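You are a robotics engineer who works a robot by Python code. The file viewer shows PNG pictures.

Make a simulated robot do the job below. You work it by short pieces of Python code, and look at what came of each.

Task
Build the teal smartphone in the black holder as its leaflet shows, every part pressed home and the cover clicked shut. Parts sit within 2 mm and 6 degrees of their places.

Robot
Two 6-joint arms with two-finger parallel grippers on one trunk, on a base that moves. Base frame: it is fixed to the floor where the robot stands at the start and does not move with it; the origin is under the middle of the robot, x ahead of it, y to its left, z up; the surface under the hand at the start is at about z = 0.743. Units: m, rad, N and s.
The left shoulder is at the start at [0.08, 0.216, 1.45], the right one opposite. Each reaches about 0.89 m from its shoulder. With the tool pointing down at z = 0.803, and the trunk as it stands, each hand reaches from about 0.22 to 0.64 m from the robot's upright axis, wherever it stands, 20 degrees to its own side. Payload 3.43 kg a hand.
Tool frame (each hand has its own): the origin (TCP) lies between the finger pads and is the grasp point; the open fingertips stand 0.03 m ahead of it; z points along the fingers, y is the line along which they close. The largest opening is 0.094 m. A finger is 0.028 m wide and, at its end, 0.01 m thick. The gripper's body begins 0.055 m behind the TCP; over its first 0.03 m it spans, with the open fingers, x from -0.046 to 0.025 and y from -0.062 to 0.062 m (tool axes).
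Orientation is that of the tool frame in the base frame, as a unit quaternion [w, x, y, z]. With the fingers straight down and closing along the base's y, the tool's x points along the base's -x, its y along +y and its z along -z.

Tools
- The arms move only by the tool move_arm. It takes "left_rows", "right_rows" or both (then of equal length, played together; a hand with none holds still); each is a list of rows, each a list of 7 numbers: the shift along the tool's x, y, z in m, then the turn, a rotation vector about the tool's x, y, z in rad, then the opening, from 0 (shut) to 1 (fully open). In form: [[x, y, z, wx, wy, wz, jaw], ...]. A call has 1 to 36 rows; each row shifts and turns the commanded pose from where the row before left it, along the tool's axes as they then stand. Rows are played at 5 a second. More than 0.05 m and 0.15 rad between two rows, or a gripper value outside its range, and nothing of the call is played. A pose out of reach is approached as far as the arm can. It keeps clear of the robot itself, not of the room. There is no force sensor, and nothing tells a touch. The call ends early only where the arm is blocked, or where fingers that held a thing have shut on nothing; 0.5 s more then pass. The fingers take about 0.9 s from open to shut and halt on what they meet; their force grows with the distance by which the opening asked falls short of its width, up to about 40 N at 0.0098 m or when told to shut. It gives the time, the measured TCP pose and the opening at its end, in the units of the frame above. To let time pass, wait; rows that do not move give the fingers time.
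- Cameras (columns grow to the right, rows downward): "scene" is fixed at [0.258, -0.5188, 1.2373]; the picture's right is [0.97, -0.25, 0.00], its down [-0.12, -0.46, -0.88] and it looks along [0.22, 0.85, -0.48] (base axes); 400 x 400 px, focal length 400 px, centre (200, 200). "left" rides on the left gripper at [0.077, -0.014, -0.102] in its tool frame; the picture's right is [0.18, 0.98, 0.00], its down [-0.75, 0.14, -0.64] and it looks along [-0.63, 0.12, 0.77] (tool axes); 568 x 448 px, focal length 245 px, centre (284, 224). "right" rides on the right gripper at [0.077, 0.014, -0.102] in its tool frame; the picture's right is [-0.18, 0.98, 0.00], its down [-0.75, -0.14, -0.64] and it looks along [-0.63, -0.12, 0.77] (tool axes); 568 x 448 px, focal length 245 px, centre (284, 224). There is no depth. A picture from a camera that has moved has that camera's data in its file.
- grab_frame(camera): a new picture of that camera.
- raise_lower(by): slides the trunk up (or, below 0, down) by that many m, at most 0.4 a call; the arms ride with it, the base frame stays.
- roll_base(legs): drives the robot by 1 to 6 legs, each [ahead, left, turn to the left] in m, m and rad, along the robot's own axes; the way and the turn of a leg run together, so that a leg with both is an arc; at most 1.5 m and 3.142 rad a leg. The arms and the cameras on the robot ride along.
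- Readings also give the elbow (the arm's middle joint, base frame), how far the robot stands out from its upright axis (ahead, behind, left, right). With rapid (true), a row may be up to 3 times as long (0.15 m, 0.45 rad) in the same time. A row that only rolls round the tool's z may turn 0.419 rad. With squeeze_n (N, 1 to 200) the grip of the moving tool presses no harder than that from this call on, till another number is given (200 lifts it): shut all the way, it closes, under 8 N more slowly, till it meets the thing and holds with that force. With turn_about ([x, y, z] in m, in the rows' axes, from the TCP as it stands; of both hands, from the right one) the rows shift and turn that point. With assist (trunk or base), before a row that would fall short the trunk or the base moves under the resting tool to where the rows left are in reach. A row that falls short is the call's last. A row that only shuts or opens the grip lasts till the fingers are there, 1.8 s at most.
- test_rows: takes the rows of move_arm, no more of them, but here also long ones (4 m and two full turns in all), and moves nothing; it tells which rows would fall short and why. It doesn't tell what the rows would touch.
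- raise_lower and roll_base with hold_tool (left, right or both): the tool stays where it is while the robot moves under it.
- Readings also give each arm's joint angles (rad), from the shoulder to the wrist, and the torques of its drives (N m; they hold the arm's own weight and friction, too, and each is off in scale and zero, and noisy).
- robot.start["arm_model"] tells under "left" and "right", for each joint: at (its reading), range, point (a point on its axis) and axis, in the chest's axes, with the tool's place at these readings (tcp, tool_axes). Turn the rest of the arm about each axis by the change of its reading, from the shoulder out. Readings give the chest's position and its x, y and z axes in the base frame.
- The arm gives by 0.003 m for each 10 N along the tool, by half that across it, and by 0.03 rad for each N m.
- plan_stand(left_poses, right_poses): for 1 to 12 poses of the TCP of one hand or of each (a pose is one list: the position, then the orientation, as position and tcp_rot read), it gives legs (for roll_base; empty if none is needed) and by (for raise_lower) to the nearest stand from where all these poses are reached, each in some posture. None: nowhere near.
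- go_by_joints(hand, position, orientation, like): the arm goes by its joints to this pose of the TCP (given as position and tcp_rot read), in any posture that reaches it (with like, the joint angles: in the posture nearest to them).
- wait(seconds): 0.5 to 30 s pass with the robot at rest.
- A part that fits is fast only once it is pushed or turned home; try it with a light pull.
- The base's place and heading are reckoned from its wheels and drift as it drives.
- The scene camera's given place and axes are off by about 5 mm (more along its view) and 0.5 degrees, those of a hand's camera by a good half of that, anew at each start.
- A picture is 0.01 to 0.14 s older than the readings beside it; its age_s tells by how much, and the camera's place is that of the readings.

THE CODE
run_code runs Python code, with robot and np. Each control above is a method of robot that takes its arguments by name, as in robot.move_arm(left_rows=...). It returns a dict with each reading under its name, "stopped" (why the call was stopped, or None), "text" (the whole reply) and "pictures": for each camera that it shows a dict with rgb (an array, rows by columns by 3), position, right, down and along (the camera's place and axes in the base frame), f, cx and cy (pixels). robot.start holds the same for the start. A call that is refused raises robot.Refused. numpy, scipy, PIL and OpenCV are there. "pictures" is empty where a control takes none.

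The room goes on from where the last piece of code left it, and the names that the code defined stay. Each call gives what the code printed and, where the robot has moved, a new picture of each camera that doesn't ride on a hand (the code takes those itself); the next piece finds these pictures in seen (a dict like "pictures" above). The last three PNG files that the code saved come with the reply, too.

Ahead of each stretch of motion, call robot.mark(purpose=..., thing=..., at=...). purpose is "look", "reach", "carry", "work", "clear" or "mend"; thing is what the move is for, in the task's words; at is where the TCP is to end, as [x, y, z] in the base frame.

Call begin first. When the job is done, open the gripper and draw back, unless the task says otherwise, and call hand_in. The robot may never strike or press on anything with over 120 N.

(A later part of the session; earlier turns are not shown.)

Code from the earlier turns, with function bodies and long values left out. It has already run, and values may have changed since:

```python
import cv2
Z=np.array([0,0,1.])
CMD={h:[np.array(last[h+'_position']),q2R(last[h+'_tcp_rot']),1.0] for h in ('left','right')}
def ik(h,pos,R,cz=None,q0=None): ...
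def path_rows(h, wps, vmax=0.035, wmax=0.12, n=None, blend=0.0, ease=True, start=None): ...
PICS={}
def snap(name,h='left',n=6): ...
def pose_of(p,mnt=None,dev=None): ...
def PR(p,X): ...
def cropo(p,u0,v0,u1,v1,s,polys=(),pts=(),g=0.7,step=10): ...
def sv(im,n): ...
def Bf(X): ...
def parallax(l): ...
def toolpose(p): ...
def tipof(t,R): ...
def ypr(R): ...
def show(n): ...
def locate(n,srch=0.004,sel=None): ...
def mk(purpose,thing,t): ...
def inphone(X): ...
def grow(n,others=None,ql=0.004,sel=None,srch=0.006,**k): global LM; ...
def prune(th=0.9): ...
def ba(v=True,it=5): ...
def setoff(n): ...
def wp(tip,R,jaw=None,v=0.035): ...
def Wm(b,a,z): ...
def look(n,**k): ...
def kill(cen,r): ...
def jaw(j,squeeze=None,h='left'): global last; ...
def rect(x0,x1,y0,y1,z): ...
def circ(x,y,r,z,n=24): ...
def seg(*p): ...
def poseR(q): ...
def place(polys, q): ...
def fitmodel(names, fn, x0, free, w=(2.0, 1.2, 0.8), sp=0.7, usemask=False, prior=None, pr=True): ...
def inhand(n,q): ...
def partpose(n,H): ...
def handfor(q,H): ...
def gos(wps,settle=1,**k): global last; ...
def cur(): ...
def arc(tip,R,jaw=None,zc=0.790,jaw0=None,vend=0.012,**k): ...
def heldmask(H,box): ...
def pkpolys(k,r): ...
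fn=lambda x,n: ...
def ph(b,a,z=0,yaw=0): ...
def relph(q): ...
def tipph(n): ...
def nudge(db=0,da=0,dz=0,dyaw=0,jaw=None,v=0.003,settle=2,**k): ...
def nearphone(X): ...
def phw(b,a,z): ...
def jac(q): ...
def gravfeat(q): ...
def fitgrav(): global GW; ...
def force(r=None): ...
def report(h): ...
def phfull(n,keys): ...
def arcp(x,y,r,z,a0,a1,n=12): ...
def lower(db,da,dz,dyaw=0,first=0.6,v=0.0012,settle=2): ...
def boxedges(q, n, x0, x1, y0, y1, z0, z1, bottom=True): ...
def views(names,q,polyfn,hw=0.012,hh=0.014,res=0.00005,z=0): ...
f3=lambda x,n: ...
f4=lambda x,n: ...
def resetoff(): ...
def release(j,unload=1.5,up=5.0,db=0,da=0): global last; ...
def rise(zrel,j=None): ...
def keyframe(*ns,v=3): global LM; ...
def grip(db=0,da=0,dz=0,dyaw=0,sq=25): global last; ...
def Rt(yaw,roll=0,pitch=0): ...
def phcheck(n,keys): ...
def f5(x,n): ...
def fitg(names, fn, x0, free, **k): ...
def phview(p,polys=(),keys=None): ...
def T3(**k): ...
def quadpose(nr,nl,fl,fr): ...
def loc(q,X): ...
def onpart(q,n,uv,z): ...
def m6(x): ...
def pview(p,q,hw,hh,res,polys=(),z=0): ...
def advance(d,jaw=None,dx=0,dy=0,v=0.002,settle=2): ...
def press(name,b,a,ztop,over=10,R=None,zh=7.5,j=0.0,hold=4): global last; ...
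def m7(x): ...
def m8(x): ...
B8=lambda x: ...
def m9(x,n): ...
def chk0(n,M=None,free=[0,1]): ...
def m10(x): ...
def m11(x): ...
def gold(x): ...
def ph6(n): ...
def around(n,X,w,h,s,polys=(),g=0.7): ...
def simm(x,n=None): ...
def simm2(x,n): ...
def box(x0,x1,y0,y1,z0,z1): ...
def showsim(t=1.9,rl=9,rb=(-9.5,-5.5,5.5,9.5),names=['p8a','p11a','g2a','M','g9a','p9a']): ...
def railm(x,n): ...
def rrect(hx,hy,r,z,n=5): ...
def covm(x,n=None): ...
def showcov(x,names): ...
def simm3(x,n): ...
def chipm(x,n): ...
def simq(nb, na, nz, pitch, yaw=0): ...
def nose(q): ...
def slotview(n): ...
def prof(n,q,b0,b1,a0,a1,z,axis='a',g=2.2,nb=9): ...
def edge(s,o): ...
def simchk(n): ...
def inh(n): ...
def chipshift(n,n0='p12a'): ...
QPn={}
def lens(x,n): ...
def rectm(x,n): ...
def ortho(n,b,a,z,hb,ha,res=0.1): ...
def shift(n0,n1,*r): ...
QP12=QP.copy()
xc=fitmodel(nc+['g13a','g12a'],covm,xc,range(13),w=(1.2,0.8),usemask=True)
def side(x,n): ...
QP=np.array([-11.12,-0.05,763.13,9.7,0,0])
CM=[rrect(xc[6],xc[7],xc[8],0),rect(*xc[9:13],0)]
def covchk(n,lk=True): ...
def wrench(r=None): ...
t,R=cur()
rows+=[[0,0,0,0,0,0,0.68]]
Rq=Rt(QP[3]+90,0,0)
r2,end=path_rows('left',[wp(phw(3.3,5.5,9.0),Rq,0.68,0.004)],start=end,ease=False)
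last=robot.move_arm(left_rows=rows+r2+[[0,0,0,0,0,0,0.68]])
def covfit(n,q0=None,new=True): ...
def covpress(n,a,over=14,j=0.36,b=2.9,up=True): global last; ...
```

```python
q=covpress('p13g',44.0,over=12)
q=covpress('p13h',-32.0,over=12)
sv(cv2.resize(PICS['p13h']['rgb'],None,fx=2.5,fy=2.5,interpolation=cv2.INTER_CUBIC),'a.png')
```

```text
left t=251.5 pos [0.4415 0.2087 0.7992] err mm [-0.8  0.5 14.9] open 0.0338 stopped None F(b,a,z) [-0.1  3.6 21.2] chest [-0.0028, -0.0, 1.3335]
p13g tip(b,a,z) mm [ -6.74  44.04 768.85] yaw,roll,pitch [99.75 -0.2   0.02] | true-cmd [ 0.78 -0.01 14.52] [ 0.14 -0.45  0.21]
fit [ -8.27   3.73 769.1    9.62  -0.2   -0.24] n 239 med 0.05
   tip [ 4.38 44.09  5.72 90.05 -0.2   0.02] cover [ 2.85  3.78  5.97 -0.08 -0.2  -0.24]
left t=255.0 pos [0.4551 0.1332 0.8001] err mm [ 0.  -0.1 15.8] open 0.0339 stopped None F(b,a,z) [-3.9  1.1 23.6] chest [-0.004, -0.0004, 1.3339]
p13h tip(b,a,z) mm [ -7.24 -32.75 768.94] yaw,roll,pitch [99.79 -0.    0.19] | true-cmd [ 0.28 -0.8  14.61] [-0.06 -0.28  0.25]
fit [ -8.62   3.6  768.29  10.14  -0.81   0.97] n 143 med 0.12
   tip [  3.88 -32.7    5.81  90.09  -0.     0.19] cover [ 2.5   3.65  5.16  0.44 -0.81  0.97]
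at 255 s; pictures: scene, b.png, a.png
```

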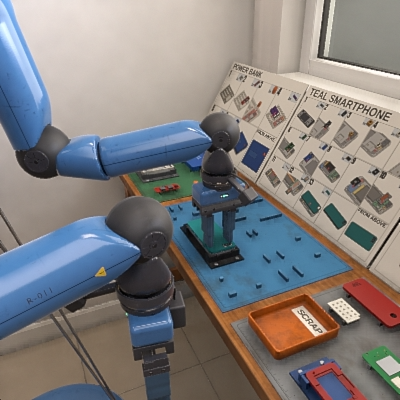

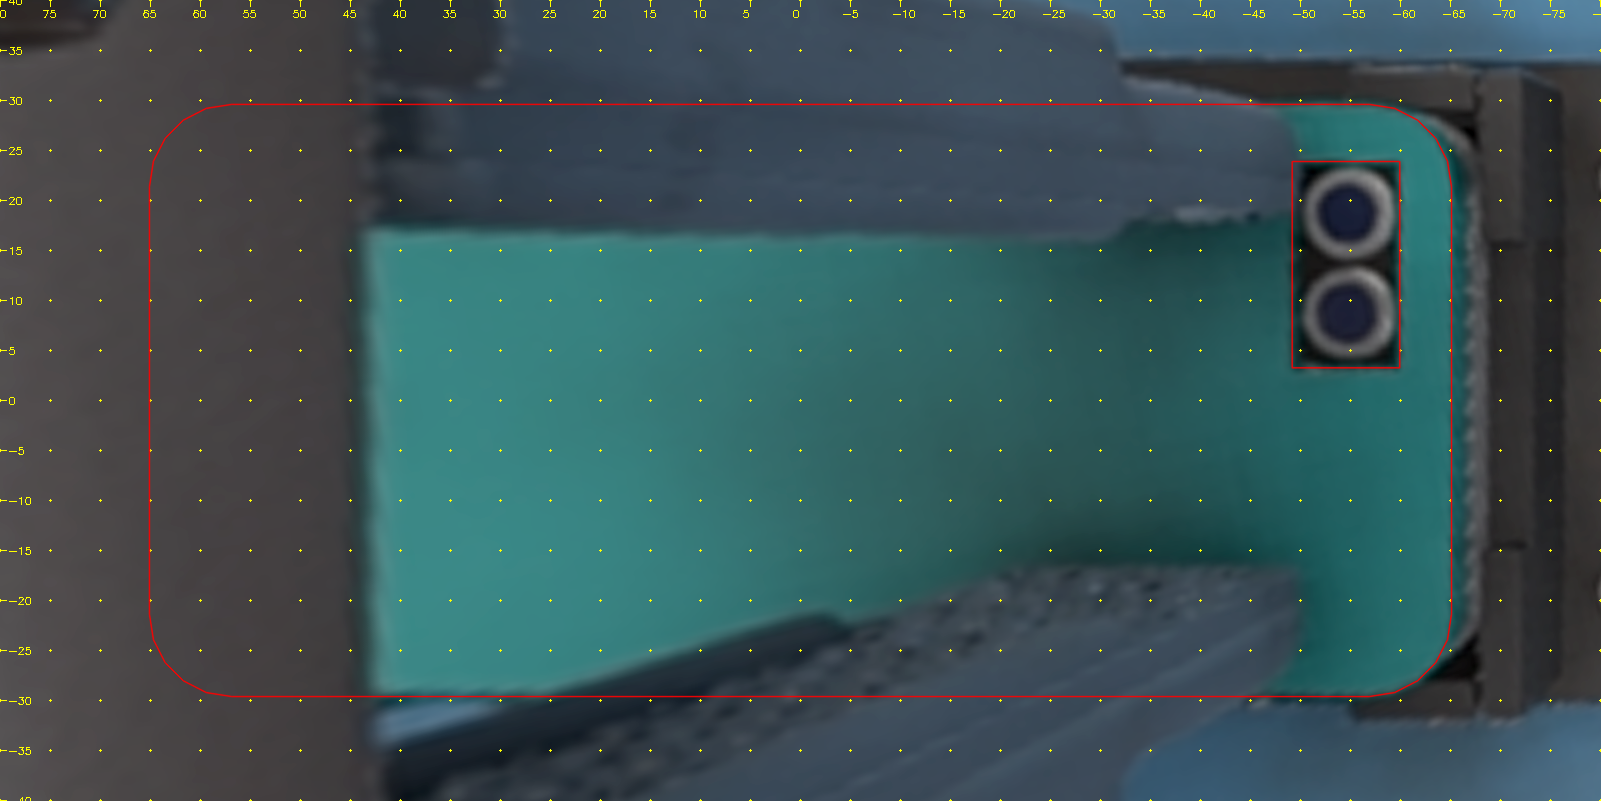

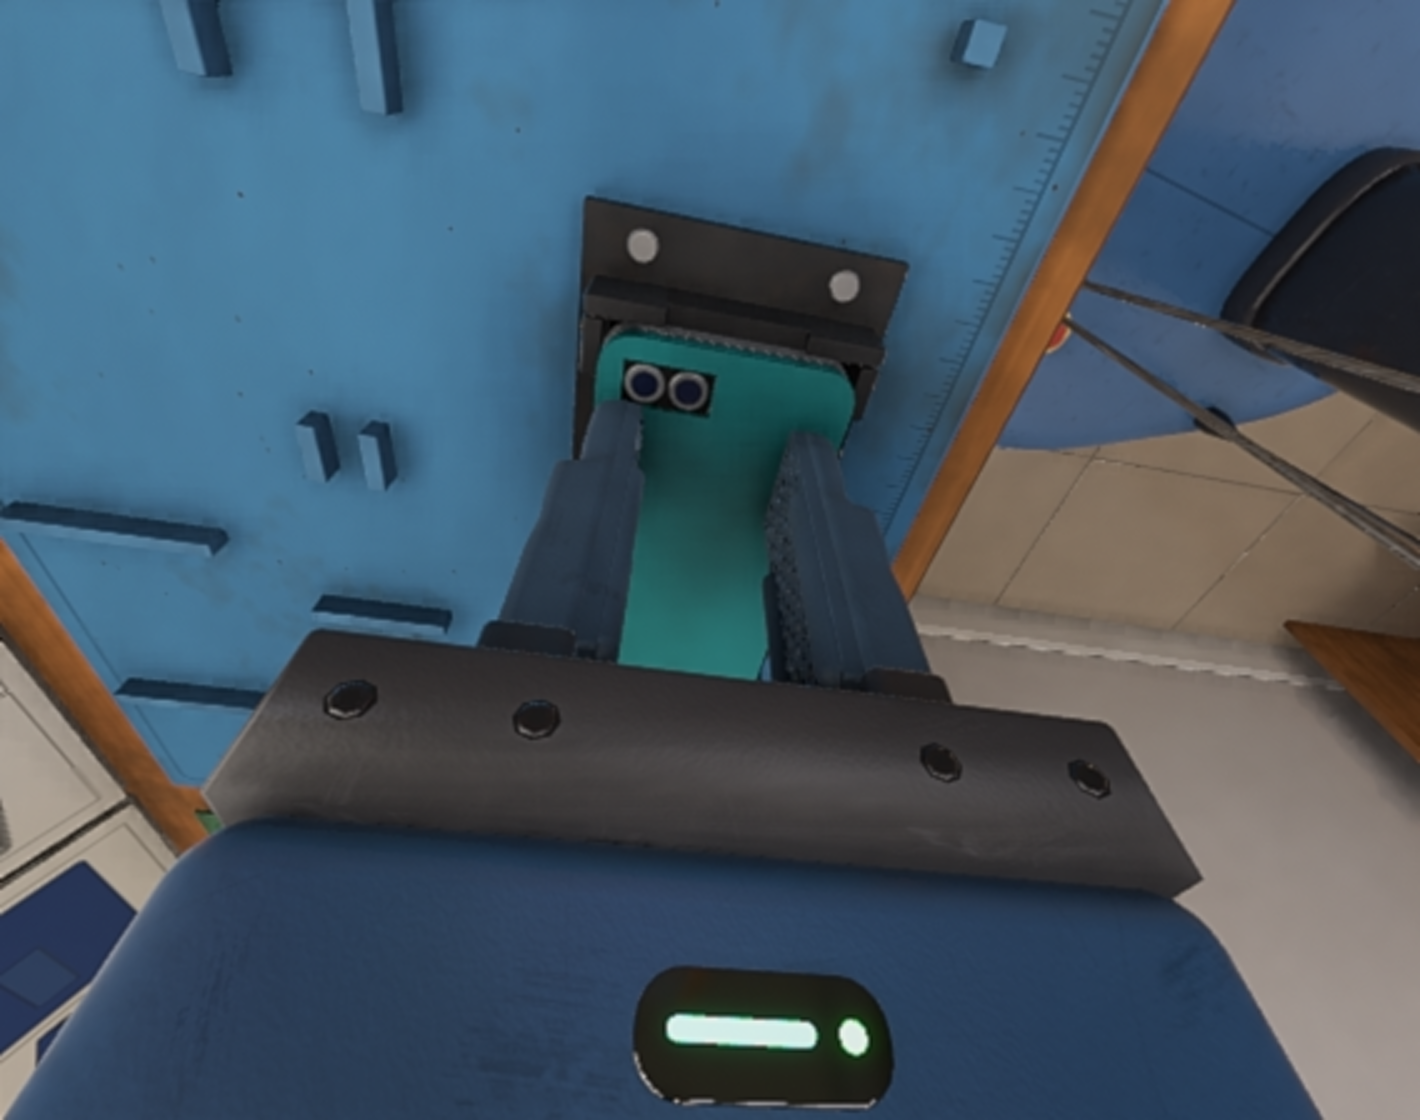

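```python
Rq=Rt(QP[3]+90-0.1,0.3,-0.2)
mk('work','cover',phw(2.9,-30,4)+Z*0.03)
t,R=cur();t=t.copy();t[2]=(QP[2]+9.5)/1000
rows,end=path_rows('left',[wp(t,Rq,0.36,0.006),wp(phw(2.9,-30,10),Rq,0.69,0.002)],ease=False)
rows+=[[0,0,0,0,0,0,0.69]]*2
last=robot.move_arm(left_rows=rows);CMD['left']=end;report('left')
assert last['left_opening']>0.0635
gos([wp(phw(2.9,-30,2.0),Rq,0.69,0.003)],settle=1)
jaw(0,2)
def pullm(n):
    p=snap(n,n=12);q0=np.r_[ph(2.87,3.72,5.9),0,0];p['extra']=[PR(p,place([np.vstack([rect(-33,33,-69,69,0),rect(-33,33,-69,69,-8)])],q0)[0])];locate(n);QPn[n]=QP
    x=fitmodel([n],lens,[16.6,-50.7,5.47,0,5,3.04,4.36],[0,1],w=(2,1.2,0.8,0.6),pr=False)
    w=fitmodel([n],lambda x,n:place([CM[1],seg([-20,-xc[7],0],[20,-xc[7],0])],x),q0,[0,1],pr=False)
    print(n,'tip',tipph(n),'lens',x[:2].round(2),'cover',relph(w)[:2])
    return pview(p,np.r_[ph(3,-56,5.9),0,0],0.016,0.035,0.00007)
i1=pullm('p13i')
nudge(0,0,2.2,0,v=0.0008,settle=2,ease=False)
i2=pullm('p13j')
sv(np.hstack([i1,i2]),'a.png')
```

```text
left t=256.5 pos [0.4535 0.1365 0.8042] err mm [-1.3  1.3  4.1] open 0.0651 stopped None F(b,a,z) [ 0.3  0.6 -0.3] chest [0.0006, -0.0002, 1.3331]
left t=257.6 pos [0.4531 0.1375 0.7968] err mm [-1.7  2.3  4.7] open 0.0651 stopped None F(b,a,z) [-0.1  0.2  0.4] chest [0.0005, -0.0003, 1.3331]
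left t=259.3 pos [0.453  0.1374 0.7966] err mm [-1.8  2.2  4.5] open 0.0586 stopped None F(b,a,z) [-0.3  0.1  0.2] chest [0.0004, -0.0003, 1.3331]
p13i tip [  2.9  -29.24   2.85  90.04   0.21   0.1 ] lens [ 16.57 -50.8 ] cover [2.81 3.76]
left t=260.4 pos [0.4546 0.1378 0.7972] err mm [-0.2  2.6  2.9] open 0.0586 stopped None F(b,a,z) [-0.7  0.2 -1.1] chest [0.0006, -0.0003, 1.3331]
p13j tip [  2.95 -29.25   4.56  90.05   0.31   0.14] lens [ 16.63 -50.06] cover [2.87 4.43]
at 260 s; pictures: scene, a.png
```

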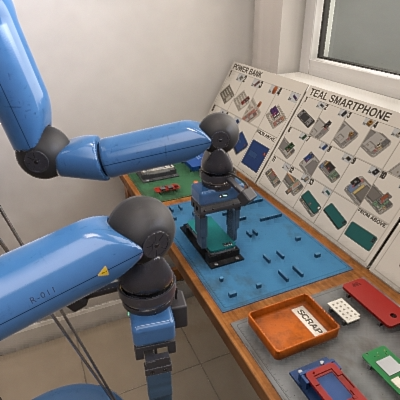

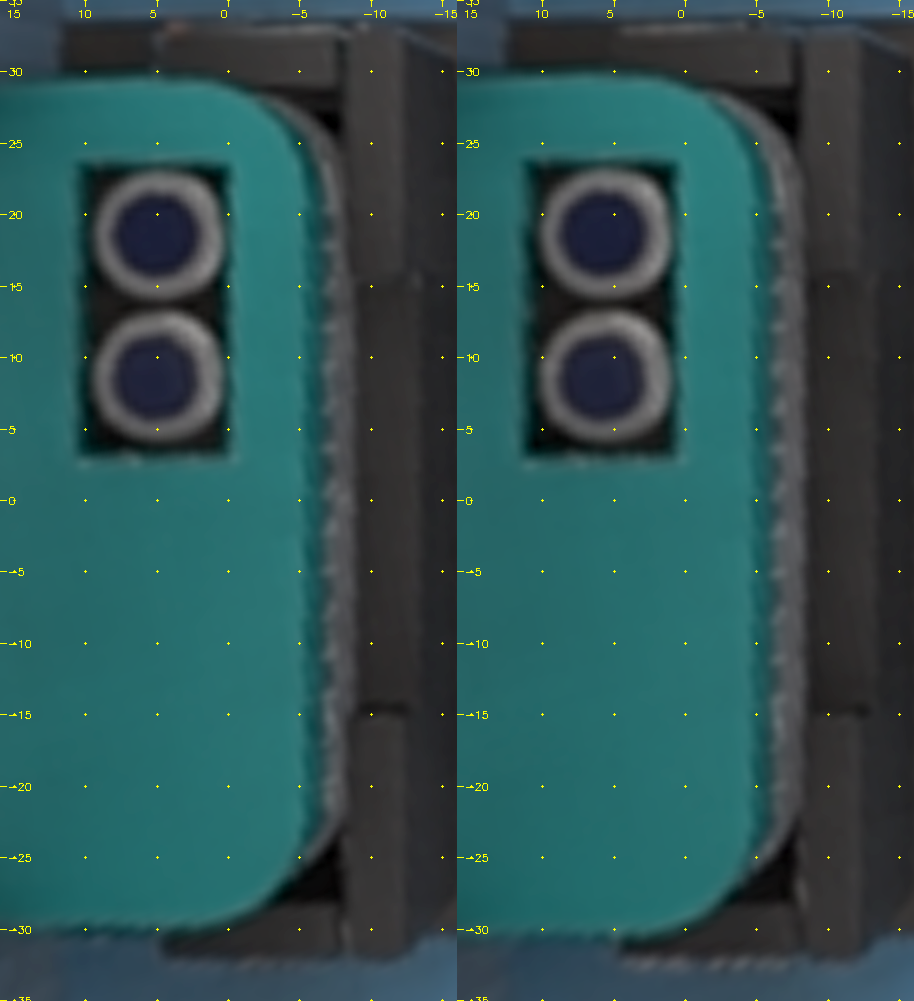

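```python
t,R=cur()
mk('work','cover',phw(2.9,-29.3,2.8)+Z*0.03)
gos([wp(t-Z*0.003,R,0,0.001)],settle=1,ease=False)
tipE=phw(-75,-10,52);RE=Rt(40,0,0)
print(ik('left',tipE+Z*0.03,RE,1.334))
mk('clear','smartphone',tipE+Z*0.03)
jaw(0.76)
assert last['left_opening']>0.066
t,R=cur();a=t.copy();a[2]=0.795
gos([wp(a,R,0.85,0.018),wp(tipE,RE,1.0,0.03)],blend=0.8,settle=2,squeeze=200)
q=covfit('end')
p=PICS['end'];p['rgb']=snap('tmp',n=24)['rgb']
sv(cv2.resize(p['rgb'],None,fx=2.5,fy=2.5,interpolation=cv2.INTER_CUBIC),'a.png')
u,v=PR(p,phw(-26,-29,-1)[None])[0].astype(int)
pl=[(PR(p,a),(0,255,0)) for a in place([np.array([[-26.8,-37.7,0],[-26.8,-21,0],[-26.8,-21,-2.2],[-26.8,-37.7,-2.2]])],QP)]
sv(np.hstack([cropo(p,u-30,v-25,u+30,v+30,14,pl),cropo(p,u-30,v-25,u+30,v+30,14)]),'c.png')
```

```text
left t=261.5 pos [0.4546 0.136  0.7962] err mm [-0.2  0.8  4.9] open 0.0586 stopped None F(b,a,z) [-0.3  0.1 -0.2] chest [0.0005, -0.0003, 1.3331]
(array([-0.25, -0.12,  0.  ,  2.06,  0.  , -1.94,  0.94]), np.float64(0.0), np.float64(0.07))
left t=262.3 pos [0.4523 0.1354 0.7953] err mm [-2.5  0.2  4. ] open 0.0719 stopped None F(b,a,z) [-0.6 -0.4  0.1] chest [0.0006, -0.0006, 1.3331]
left t=265.2 pos [0.3725 0.1421 0.8462] err mm [-2.   0.3  4.1] open 0.0917 stopped None F(b,a,z) [-0.3 -0.2  0. ] chest [0.0006, -0.0003, 1.3331]
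end tip(b,a,z) mm [-86.19 -11.16 816.13] yaw,roll,pitch [40.01 -0.48 -0.19] | true-cmd [-0.77 -1.21  4.  ] [-0.17 -0.4   0.17]
fit [ -6.7    6.01 766.86   9.61  -0.15  -1.22] n 308 med 0.05
   tip [-75.07 -11.11  53.    30.31  -0.48  -0.19] cover [ 4.42  6.06  3.73 -0.09 -0.15 -1.22]
at 265 s; pictures: scene, b.png, a.png, c.png
```

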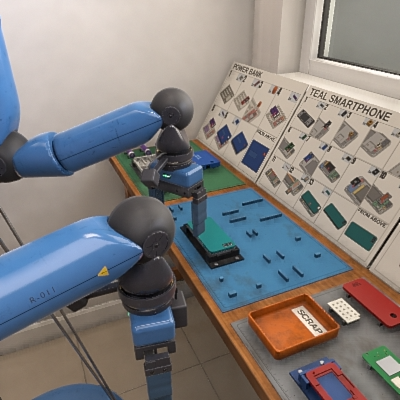

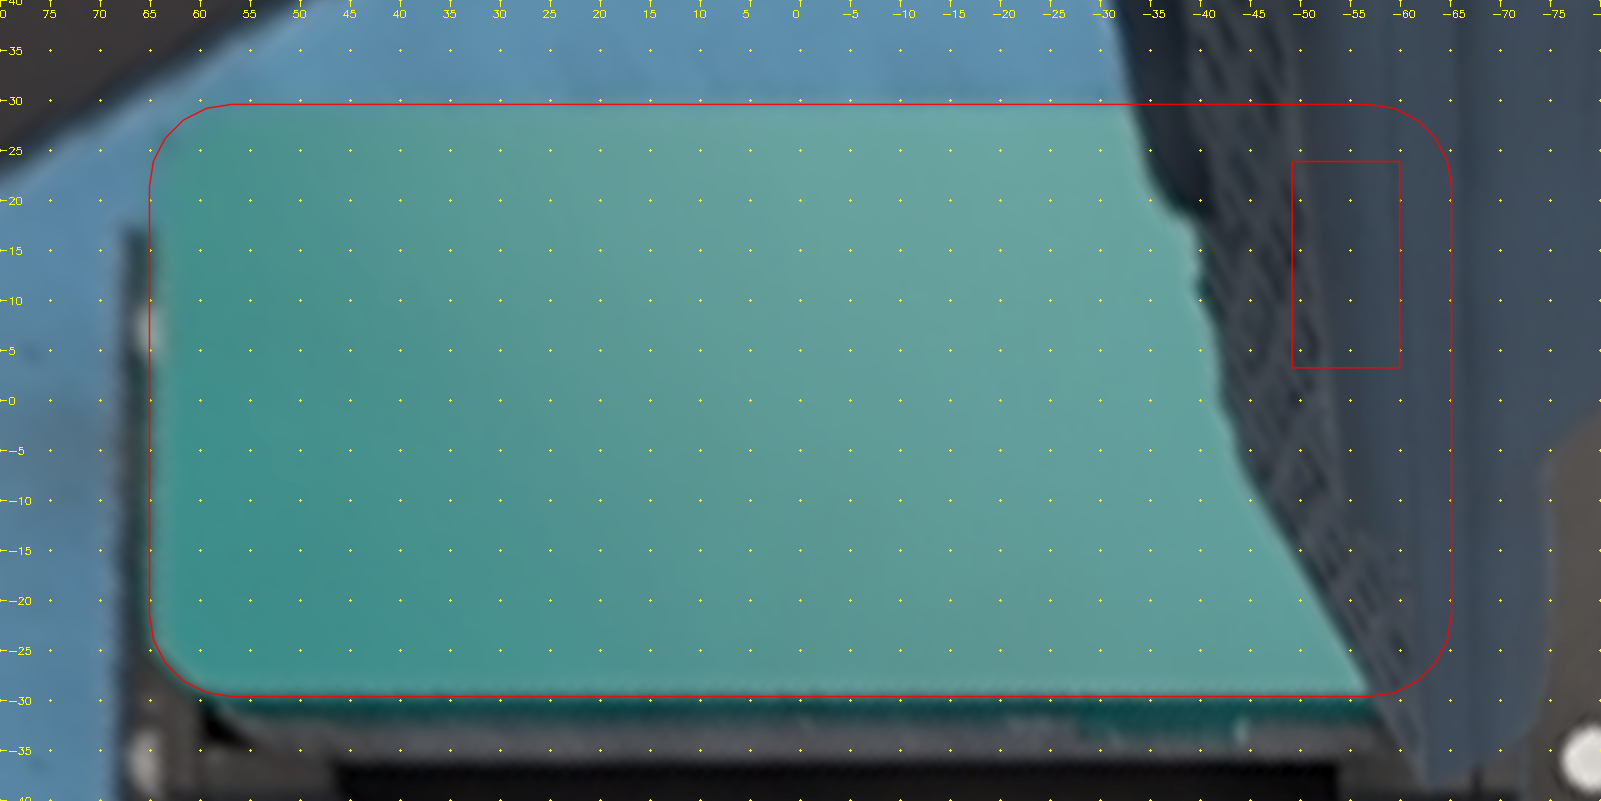

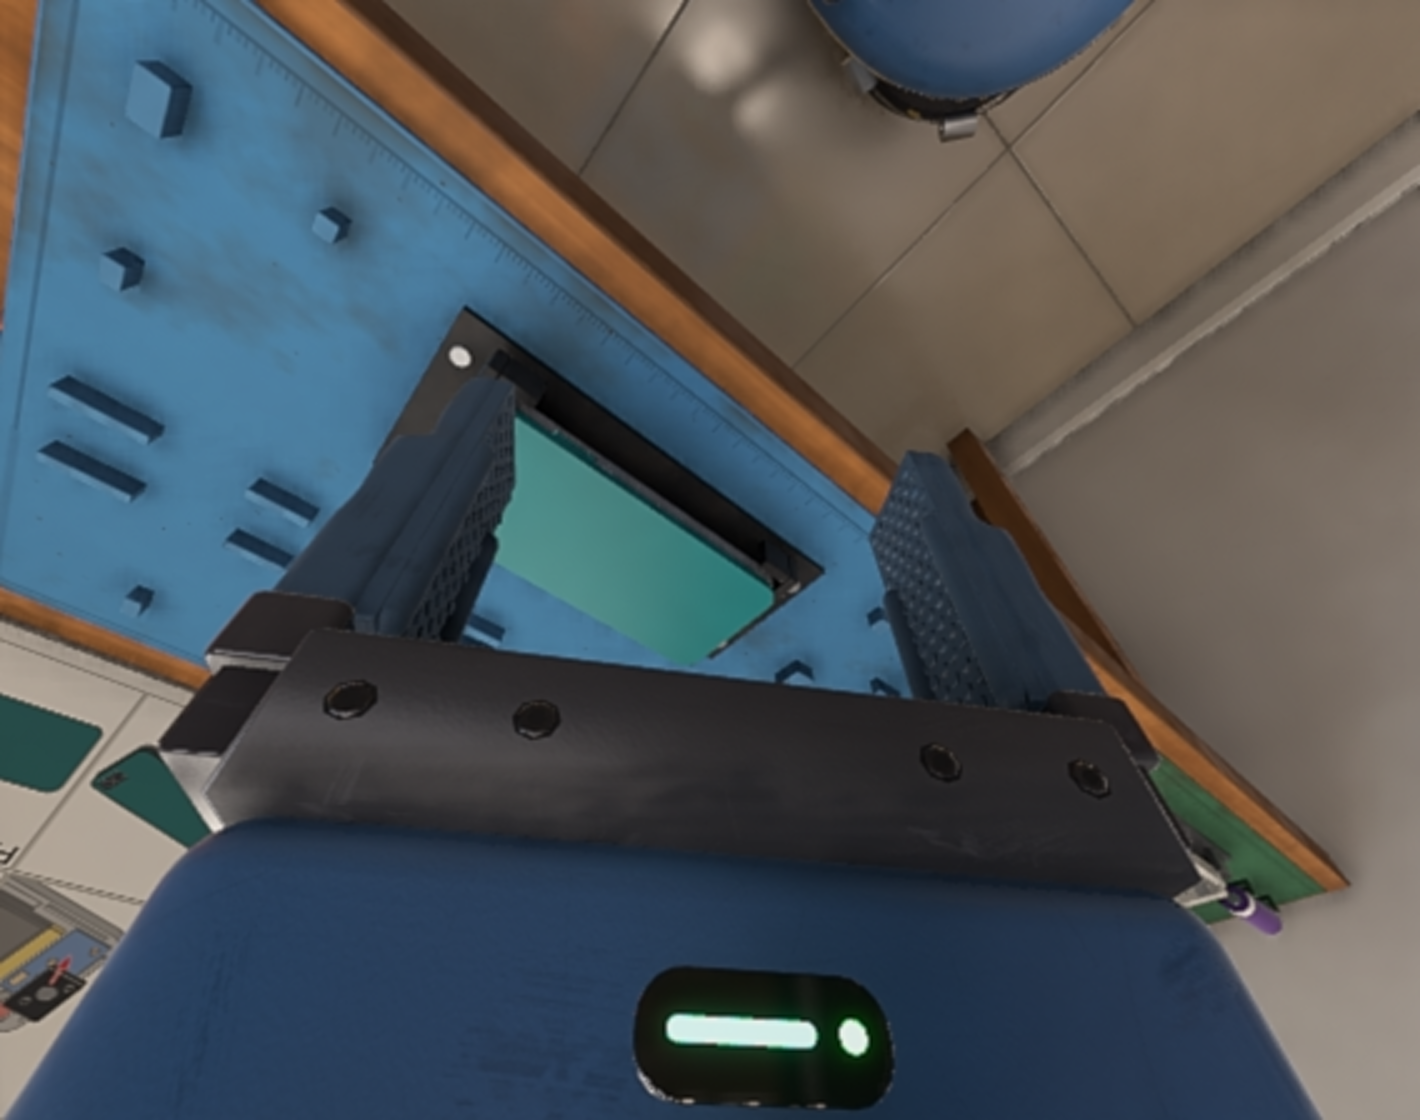

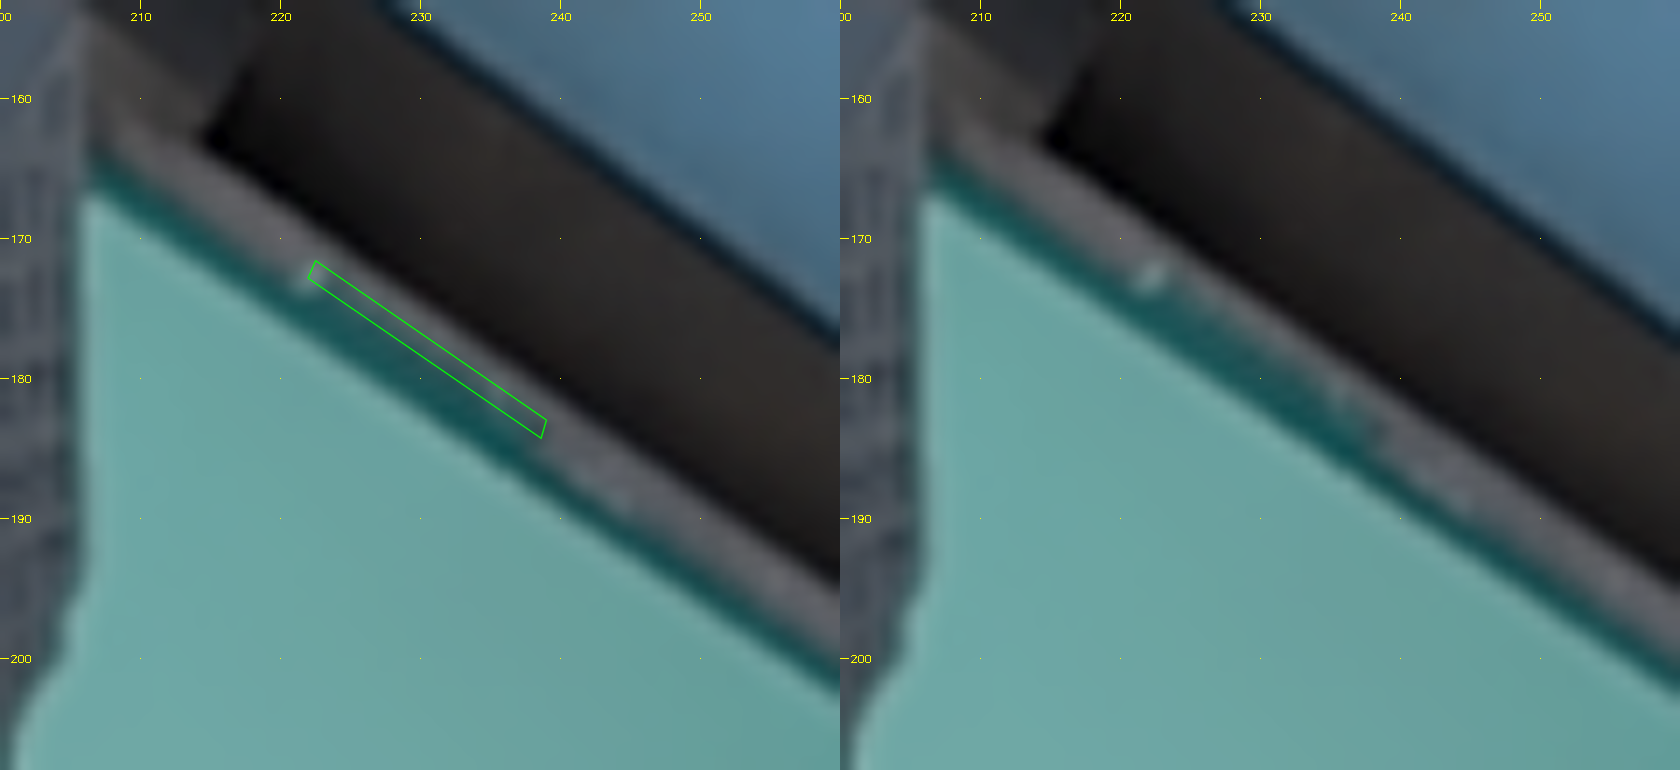

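```python
p=PICS['end'];ex=p.pop('extra');p.pop('mask',None)
q0=np.r_[ph(2.9,3.8,5.9),0,0]
E=[seg([-xc[6],-45,0],[-xc[6],55,0]),seg([xc[6],-25,0],[xc[6],55,0]),seg([-21,xc[7],0],[0,xc[7],0])]
q=fitmodel(['end'],lambda x,n:place(E,x),q0,[0,1,3],w=(2,1.2,0.8));print(relph(q))
p['extra']=ex
for a0,a1 in [(-39,-28),(-20,-10),(30,40)]:
    s,o=prof('end',q,a0,a1,-38.5,-28,0,'b',g=1.0);print(a0,'frame bottom',edge(s[:70],o[:70]),'teal',((o[::10,1]-o[::10,0])*255).round(0))
s,o=prof('p12j',QP12,-19,-10,-32,-28.5,0,'b',g=1.0);e=edge(s,o);c=poseR(QP12).T@(pose_of(PICS['p12j'])[0]-Wm(*QP12[:3]))*1000
print('frame bottom z (earlier)',c[2]-c[2]*(-26.58-c[0])/(e-c[0]))
s,o=prof('end',q,-20,-10,-38.5,-34.5,0,'b',g=1.0);e=edge(s,o);c=poseR(q).T@(pose_of(p)[0]-Wm(*q[:3]))*1000
print('cover top to frame bottom (now)',c[2]-c[2]*(-29.66-c[0])/(e-c[0]),'slot bottom expected at',c[0]+(-29.66-c[0])*c[2]/(c[2]+8.1))
sv(pview(p,q,0.08,0.042,0.0001,place(CM,q)),'a.png')
ps=snap('Send','scene',12);s0=robot.start['pictures']['scene']['rgb']
sv(cv2.resize(np.hstack([s0,ps['rgb']]),None,fx=2.2,fy=2.2,interpolation=cv2.INTER_CUBIC),'b.png')
```

```text
fit [ -8.36   4.08 769.03   9.7    0.     0.  ] n 283 med 0.05
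[ 2.76  4.13  5.9  -0.    0.    0.  ]
-39 frame bottom -35.87 teal [-1. -1. -1. -1. -1.  0.  2.  5. 10. 17. 24. 30. 35. 38. 40. 42. 44. 47. 50. 54. 56.]
-20 frame bottom -35.9 teal [-1. -1. -1. -0.  0.  1.  1.  2.  3.  4.  6. 10. 15. 21. 28. 34. 39. 44. 48. 52. 55.]
30 frame bottom -36.05 teal [-0.  0.  0.  0.  1.  1.  1.  2.  2.  4.  7. 10. 16. 23. 30. 37. 45. 51. 58. 64. 68.]
frame bottom z (earlier) -5.425114868727576
cover top to frame bottom (now) -10.701313694122263 slot bottom expected at -34.41838095670461
at 265 s; pictures: a.png, b.png
```

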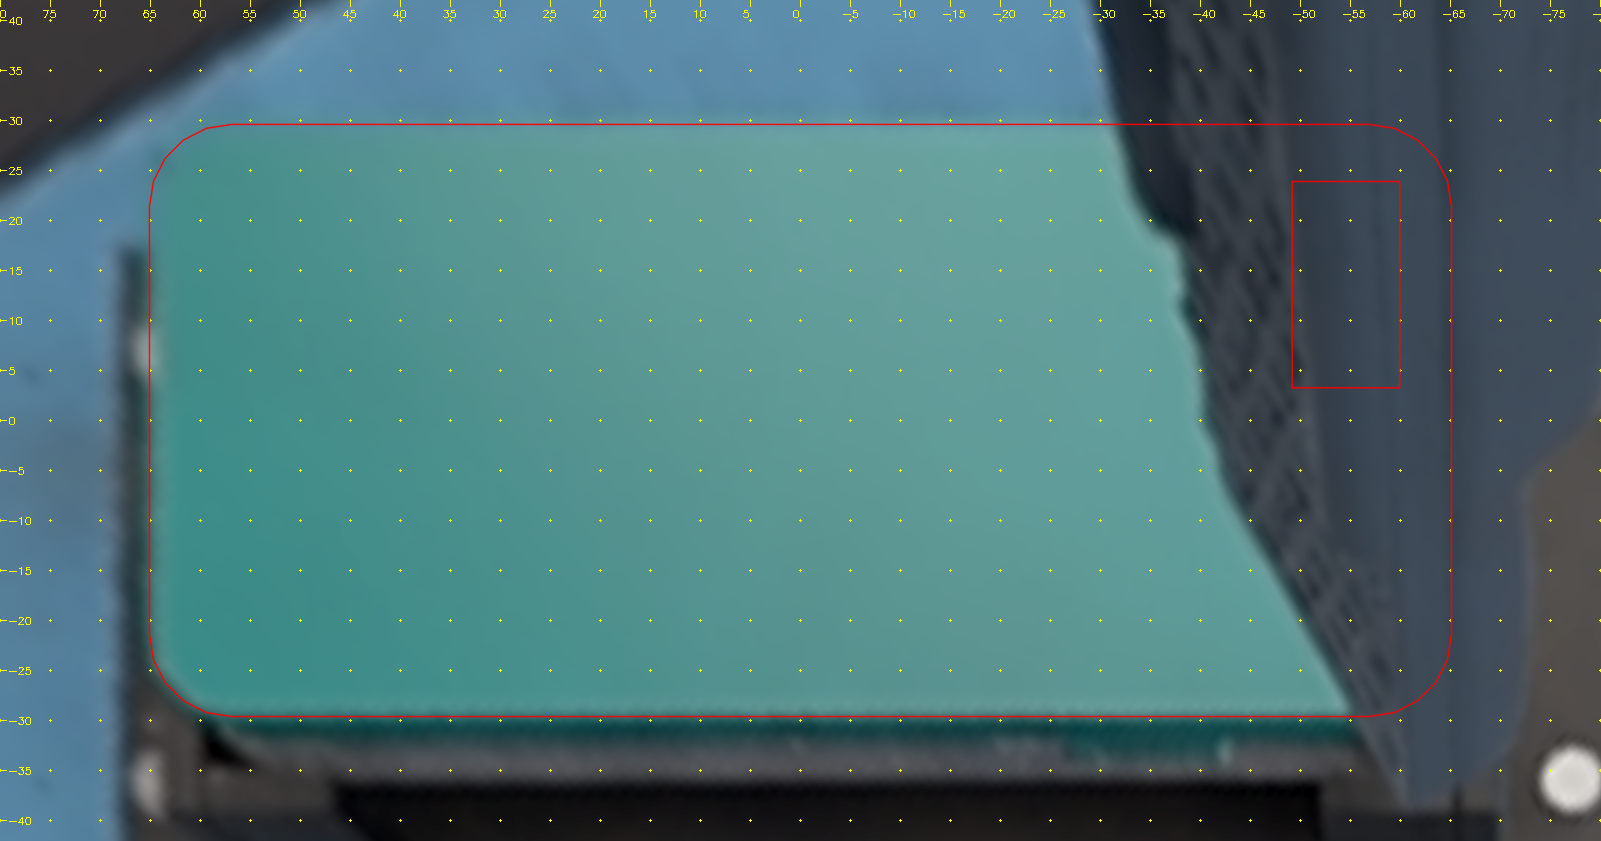

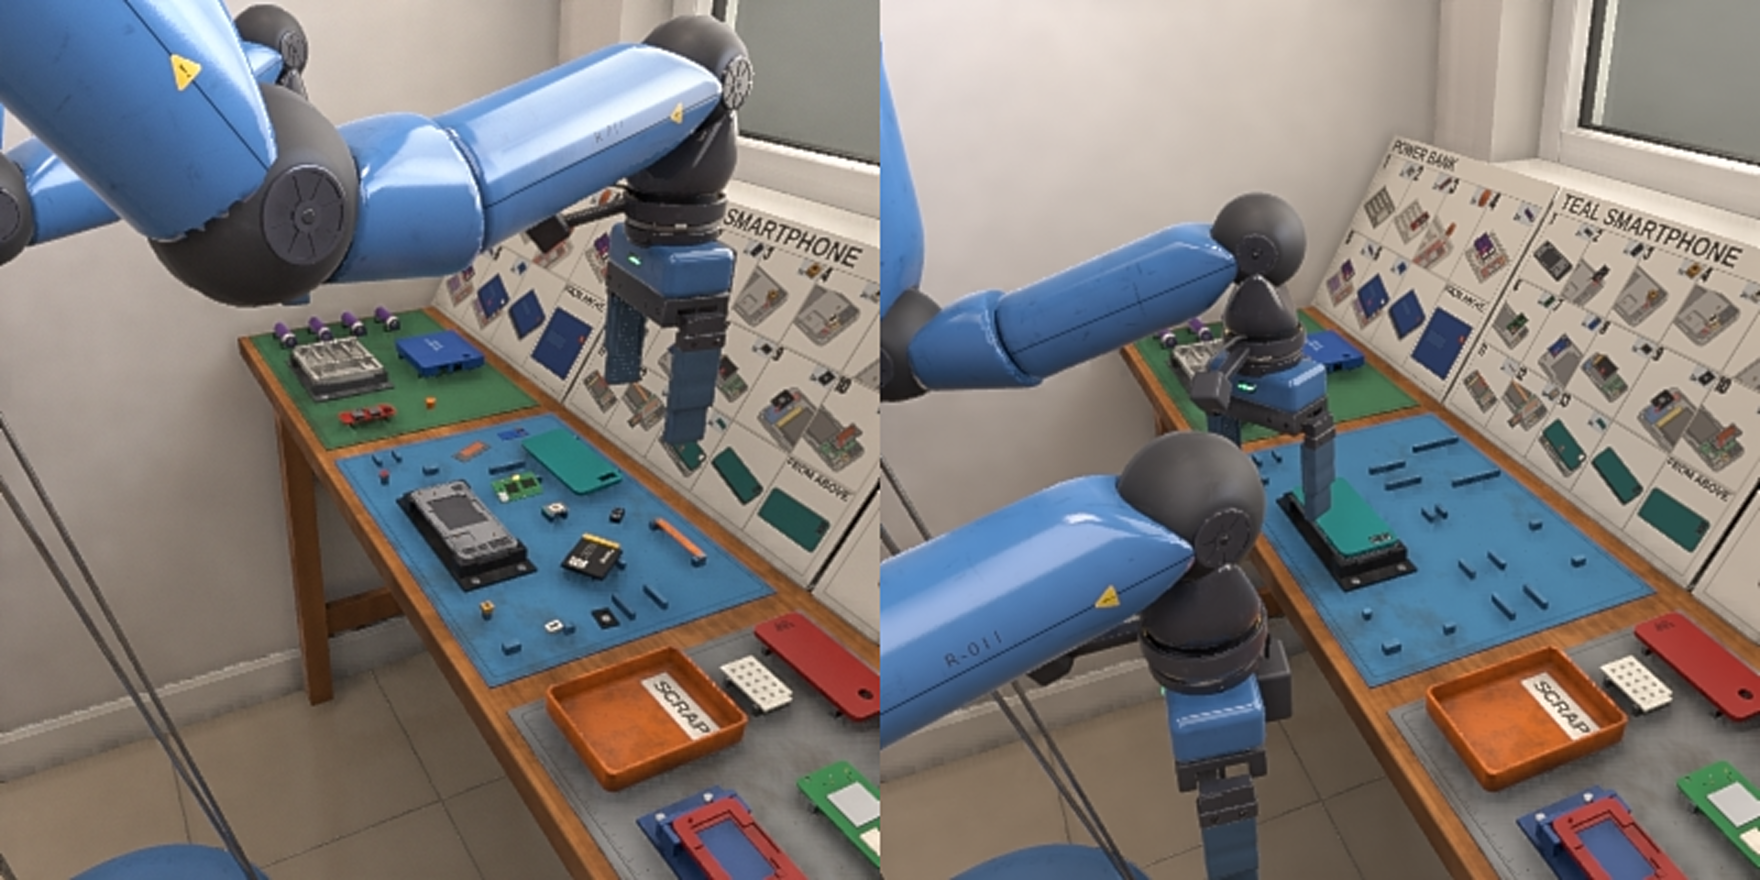

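```python
mk('clear','smartphone',np.array(last['left_position'])+Z*0.06)
last=robot.raise_lower(by=0.06);print(last['left_position'],last['left_opening'],last['right_position'],last['stopped'])
im=robot.grab_frame(camera='left')['pictures']['left']['rgb']
sv(cv2.resize(im,None,fx=2,fy=2,interpolation=cv2.INTER_CUBIC),'a.png')
```

```text
[0.3744, 0.1418, 0.905] 0.0917 [0.2807, -0.1494, 0.8554] None
at 267 s; pictures: scene, a.png
```

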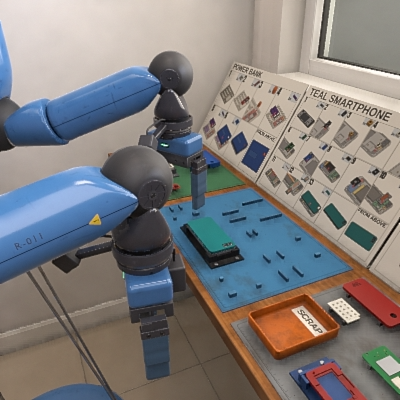

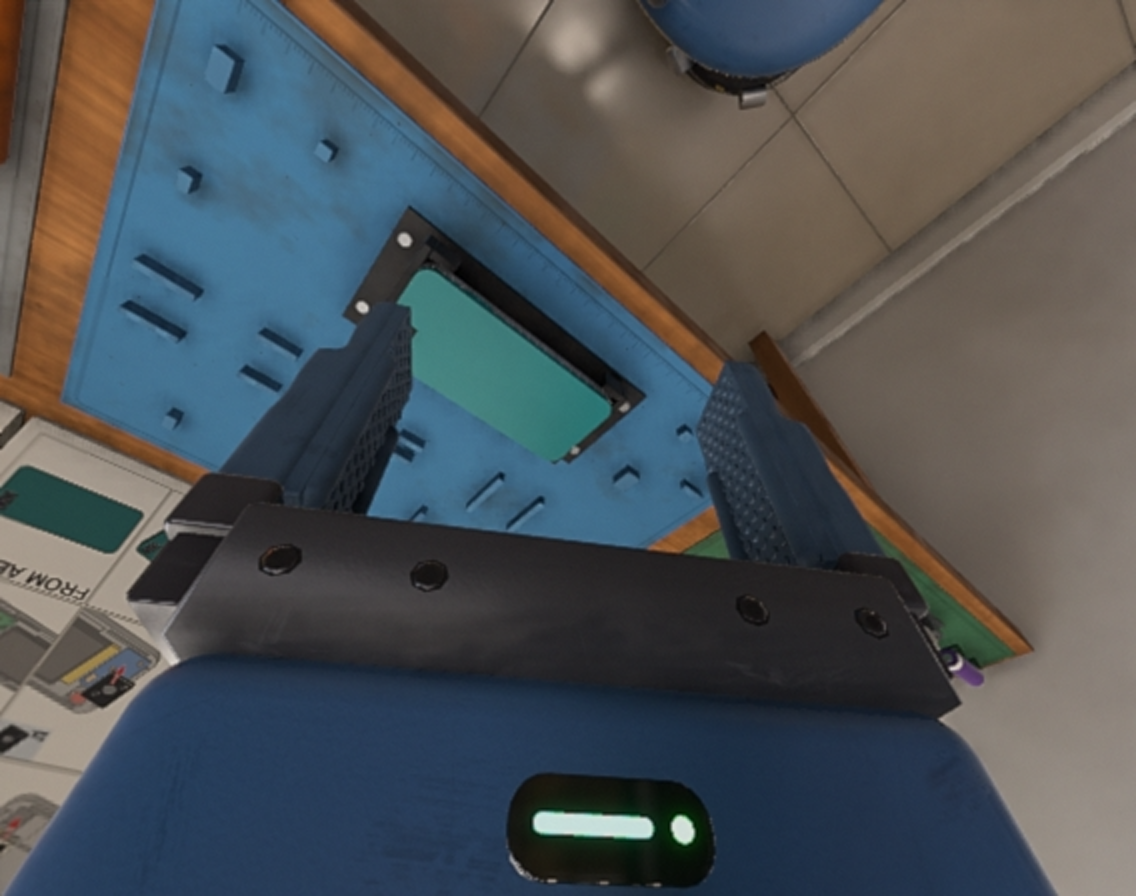

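Request:
hand_in()

```text
Handed in.
```

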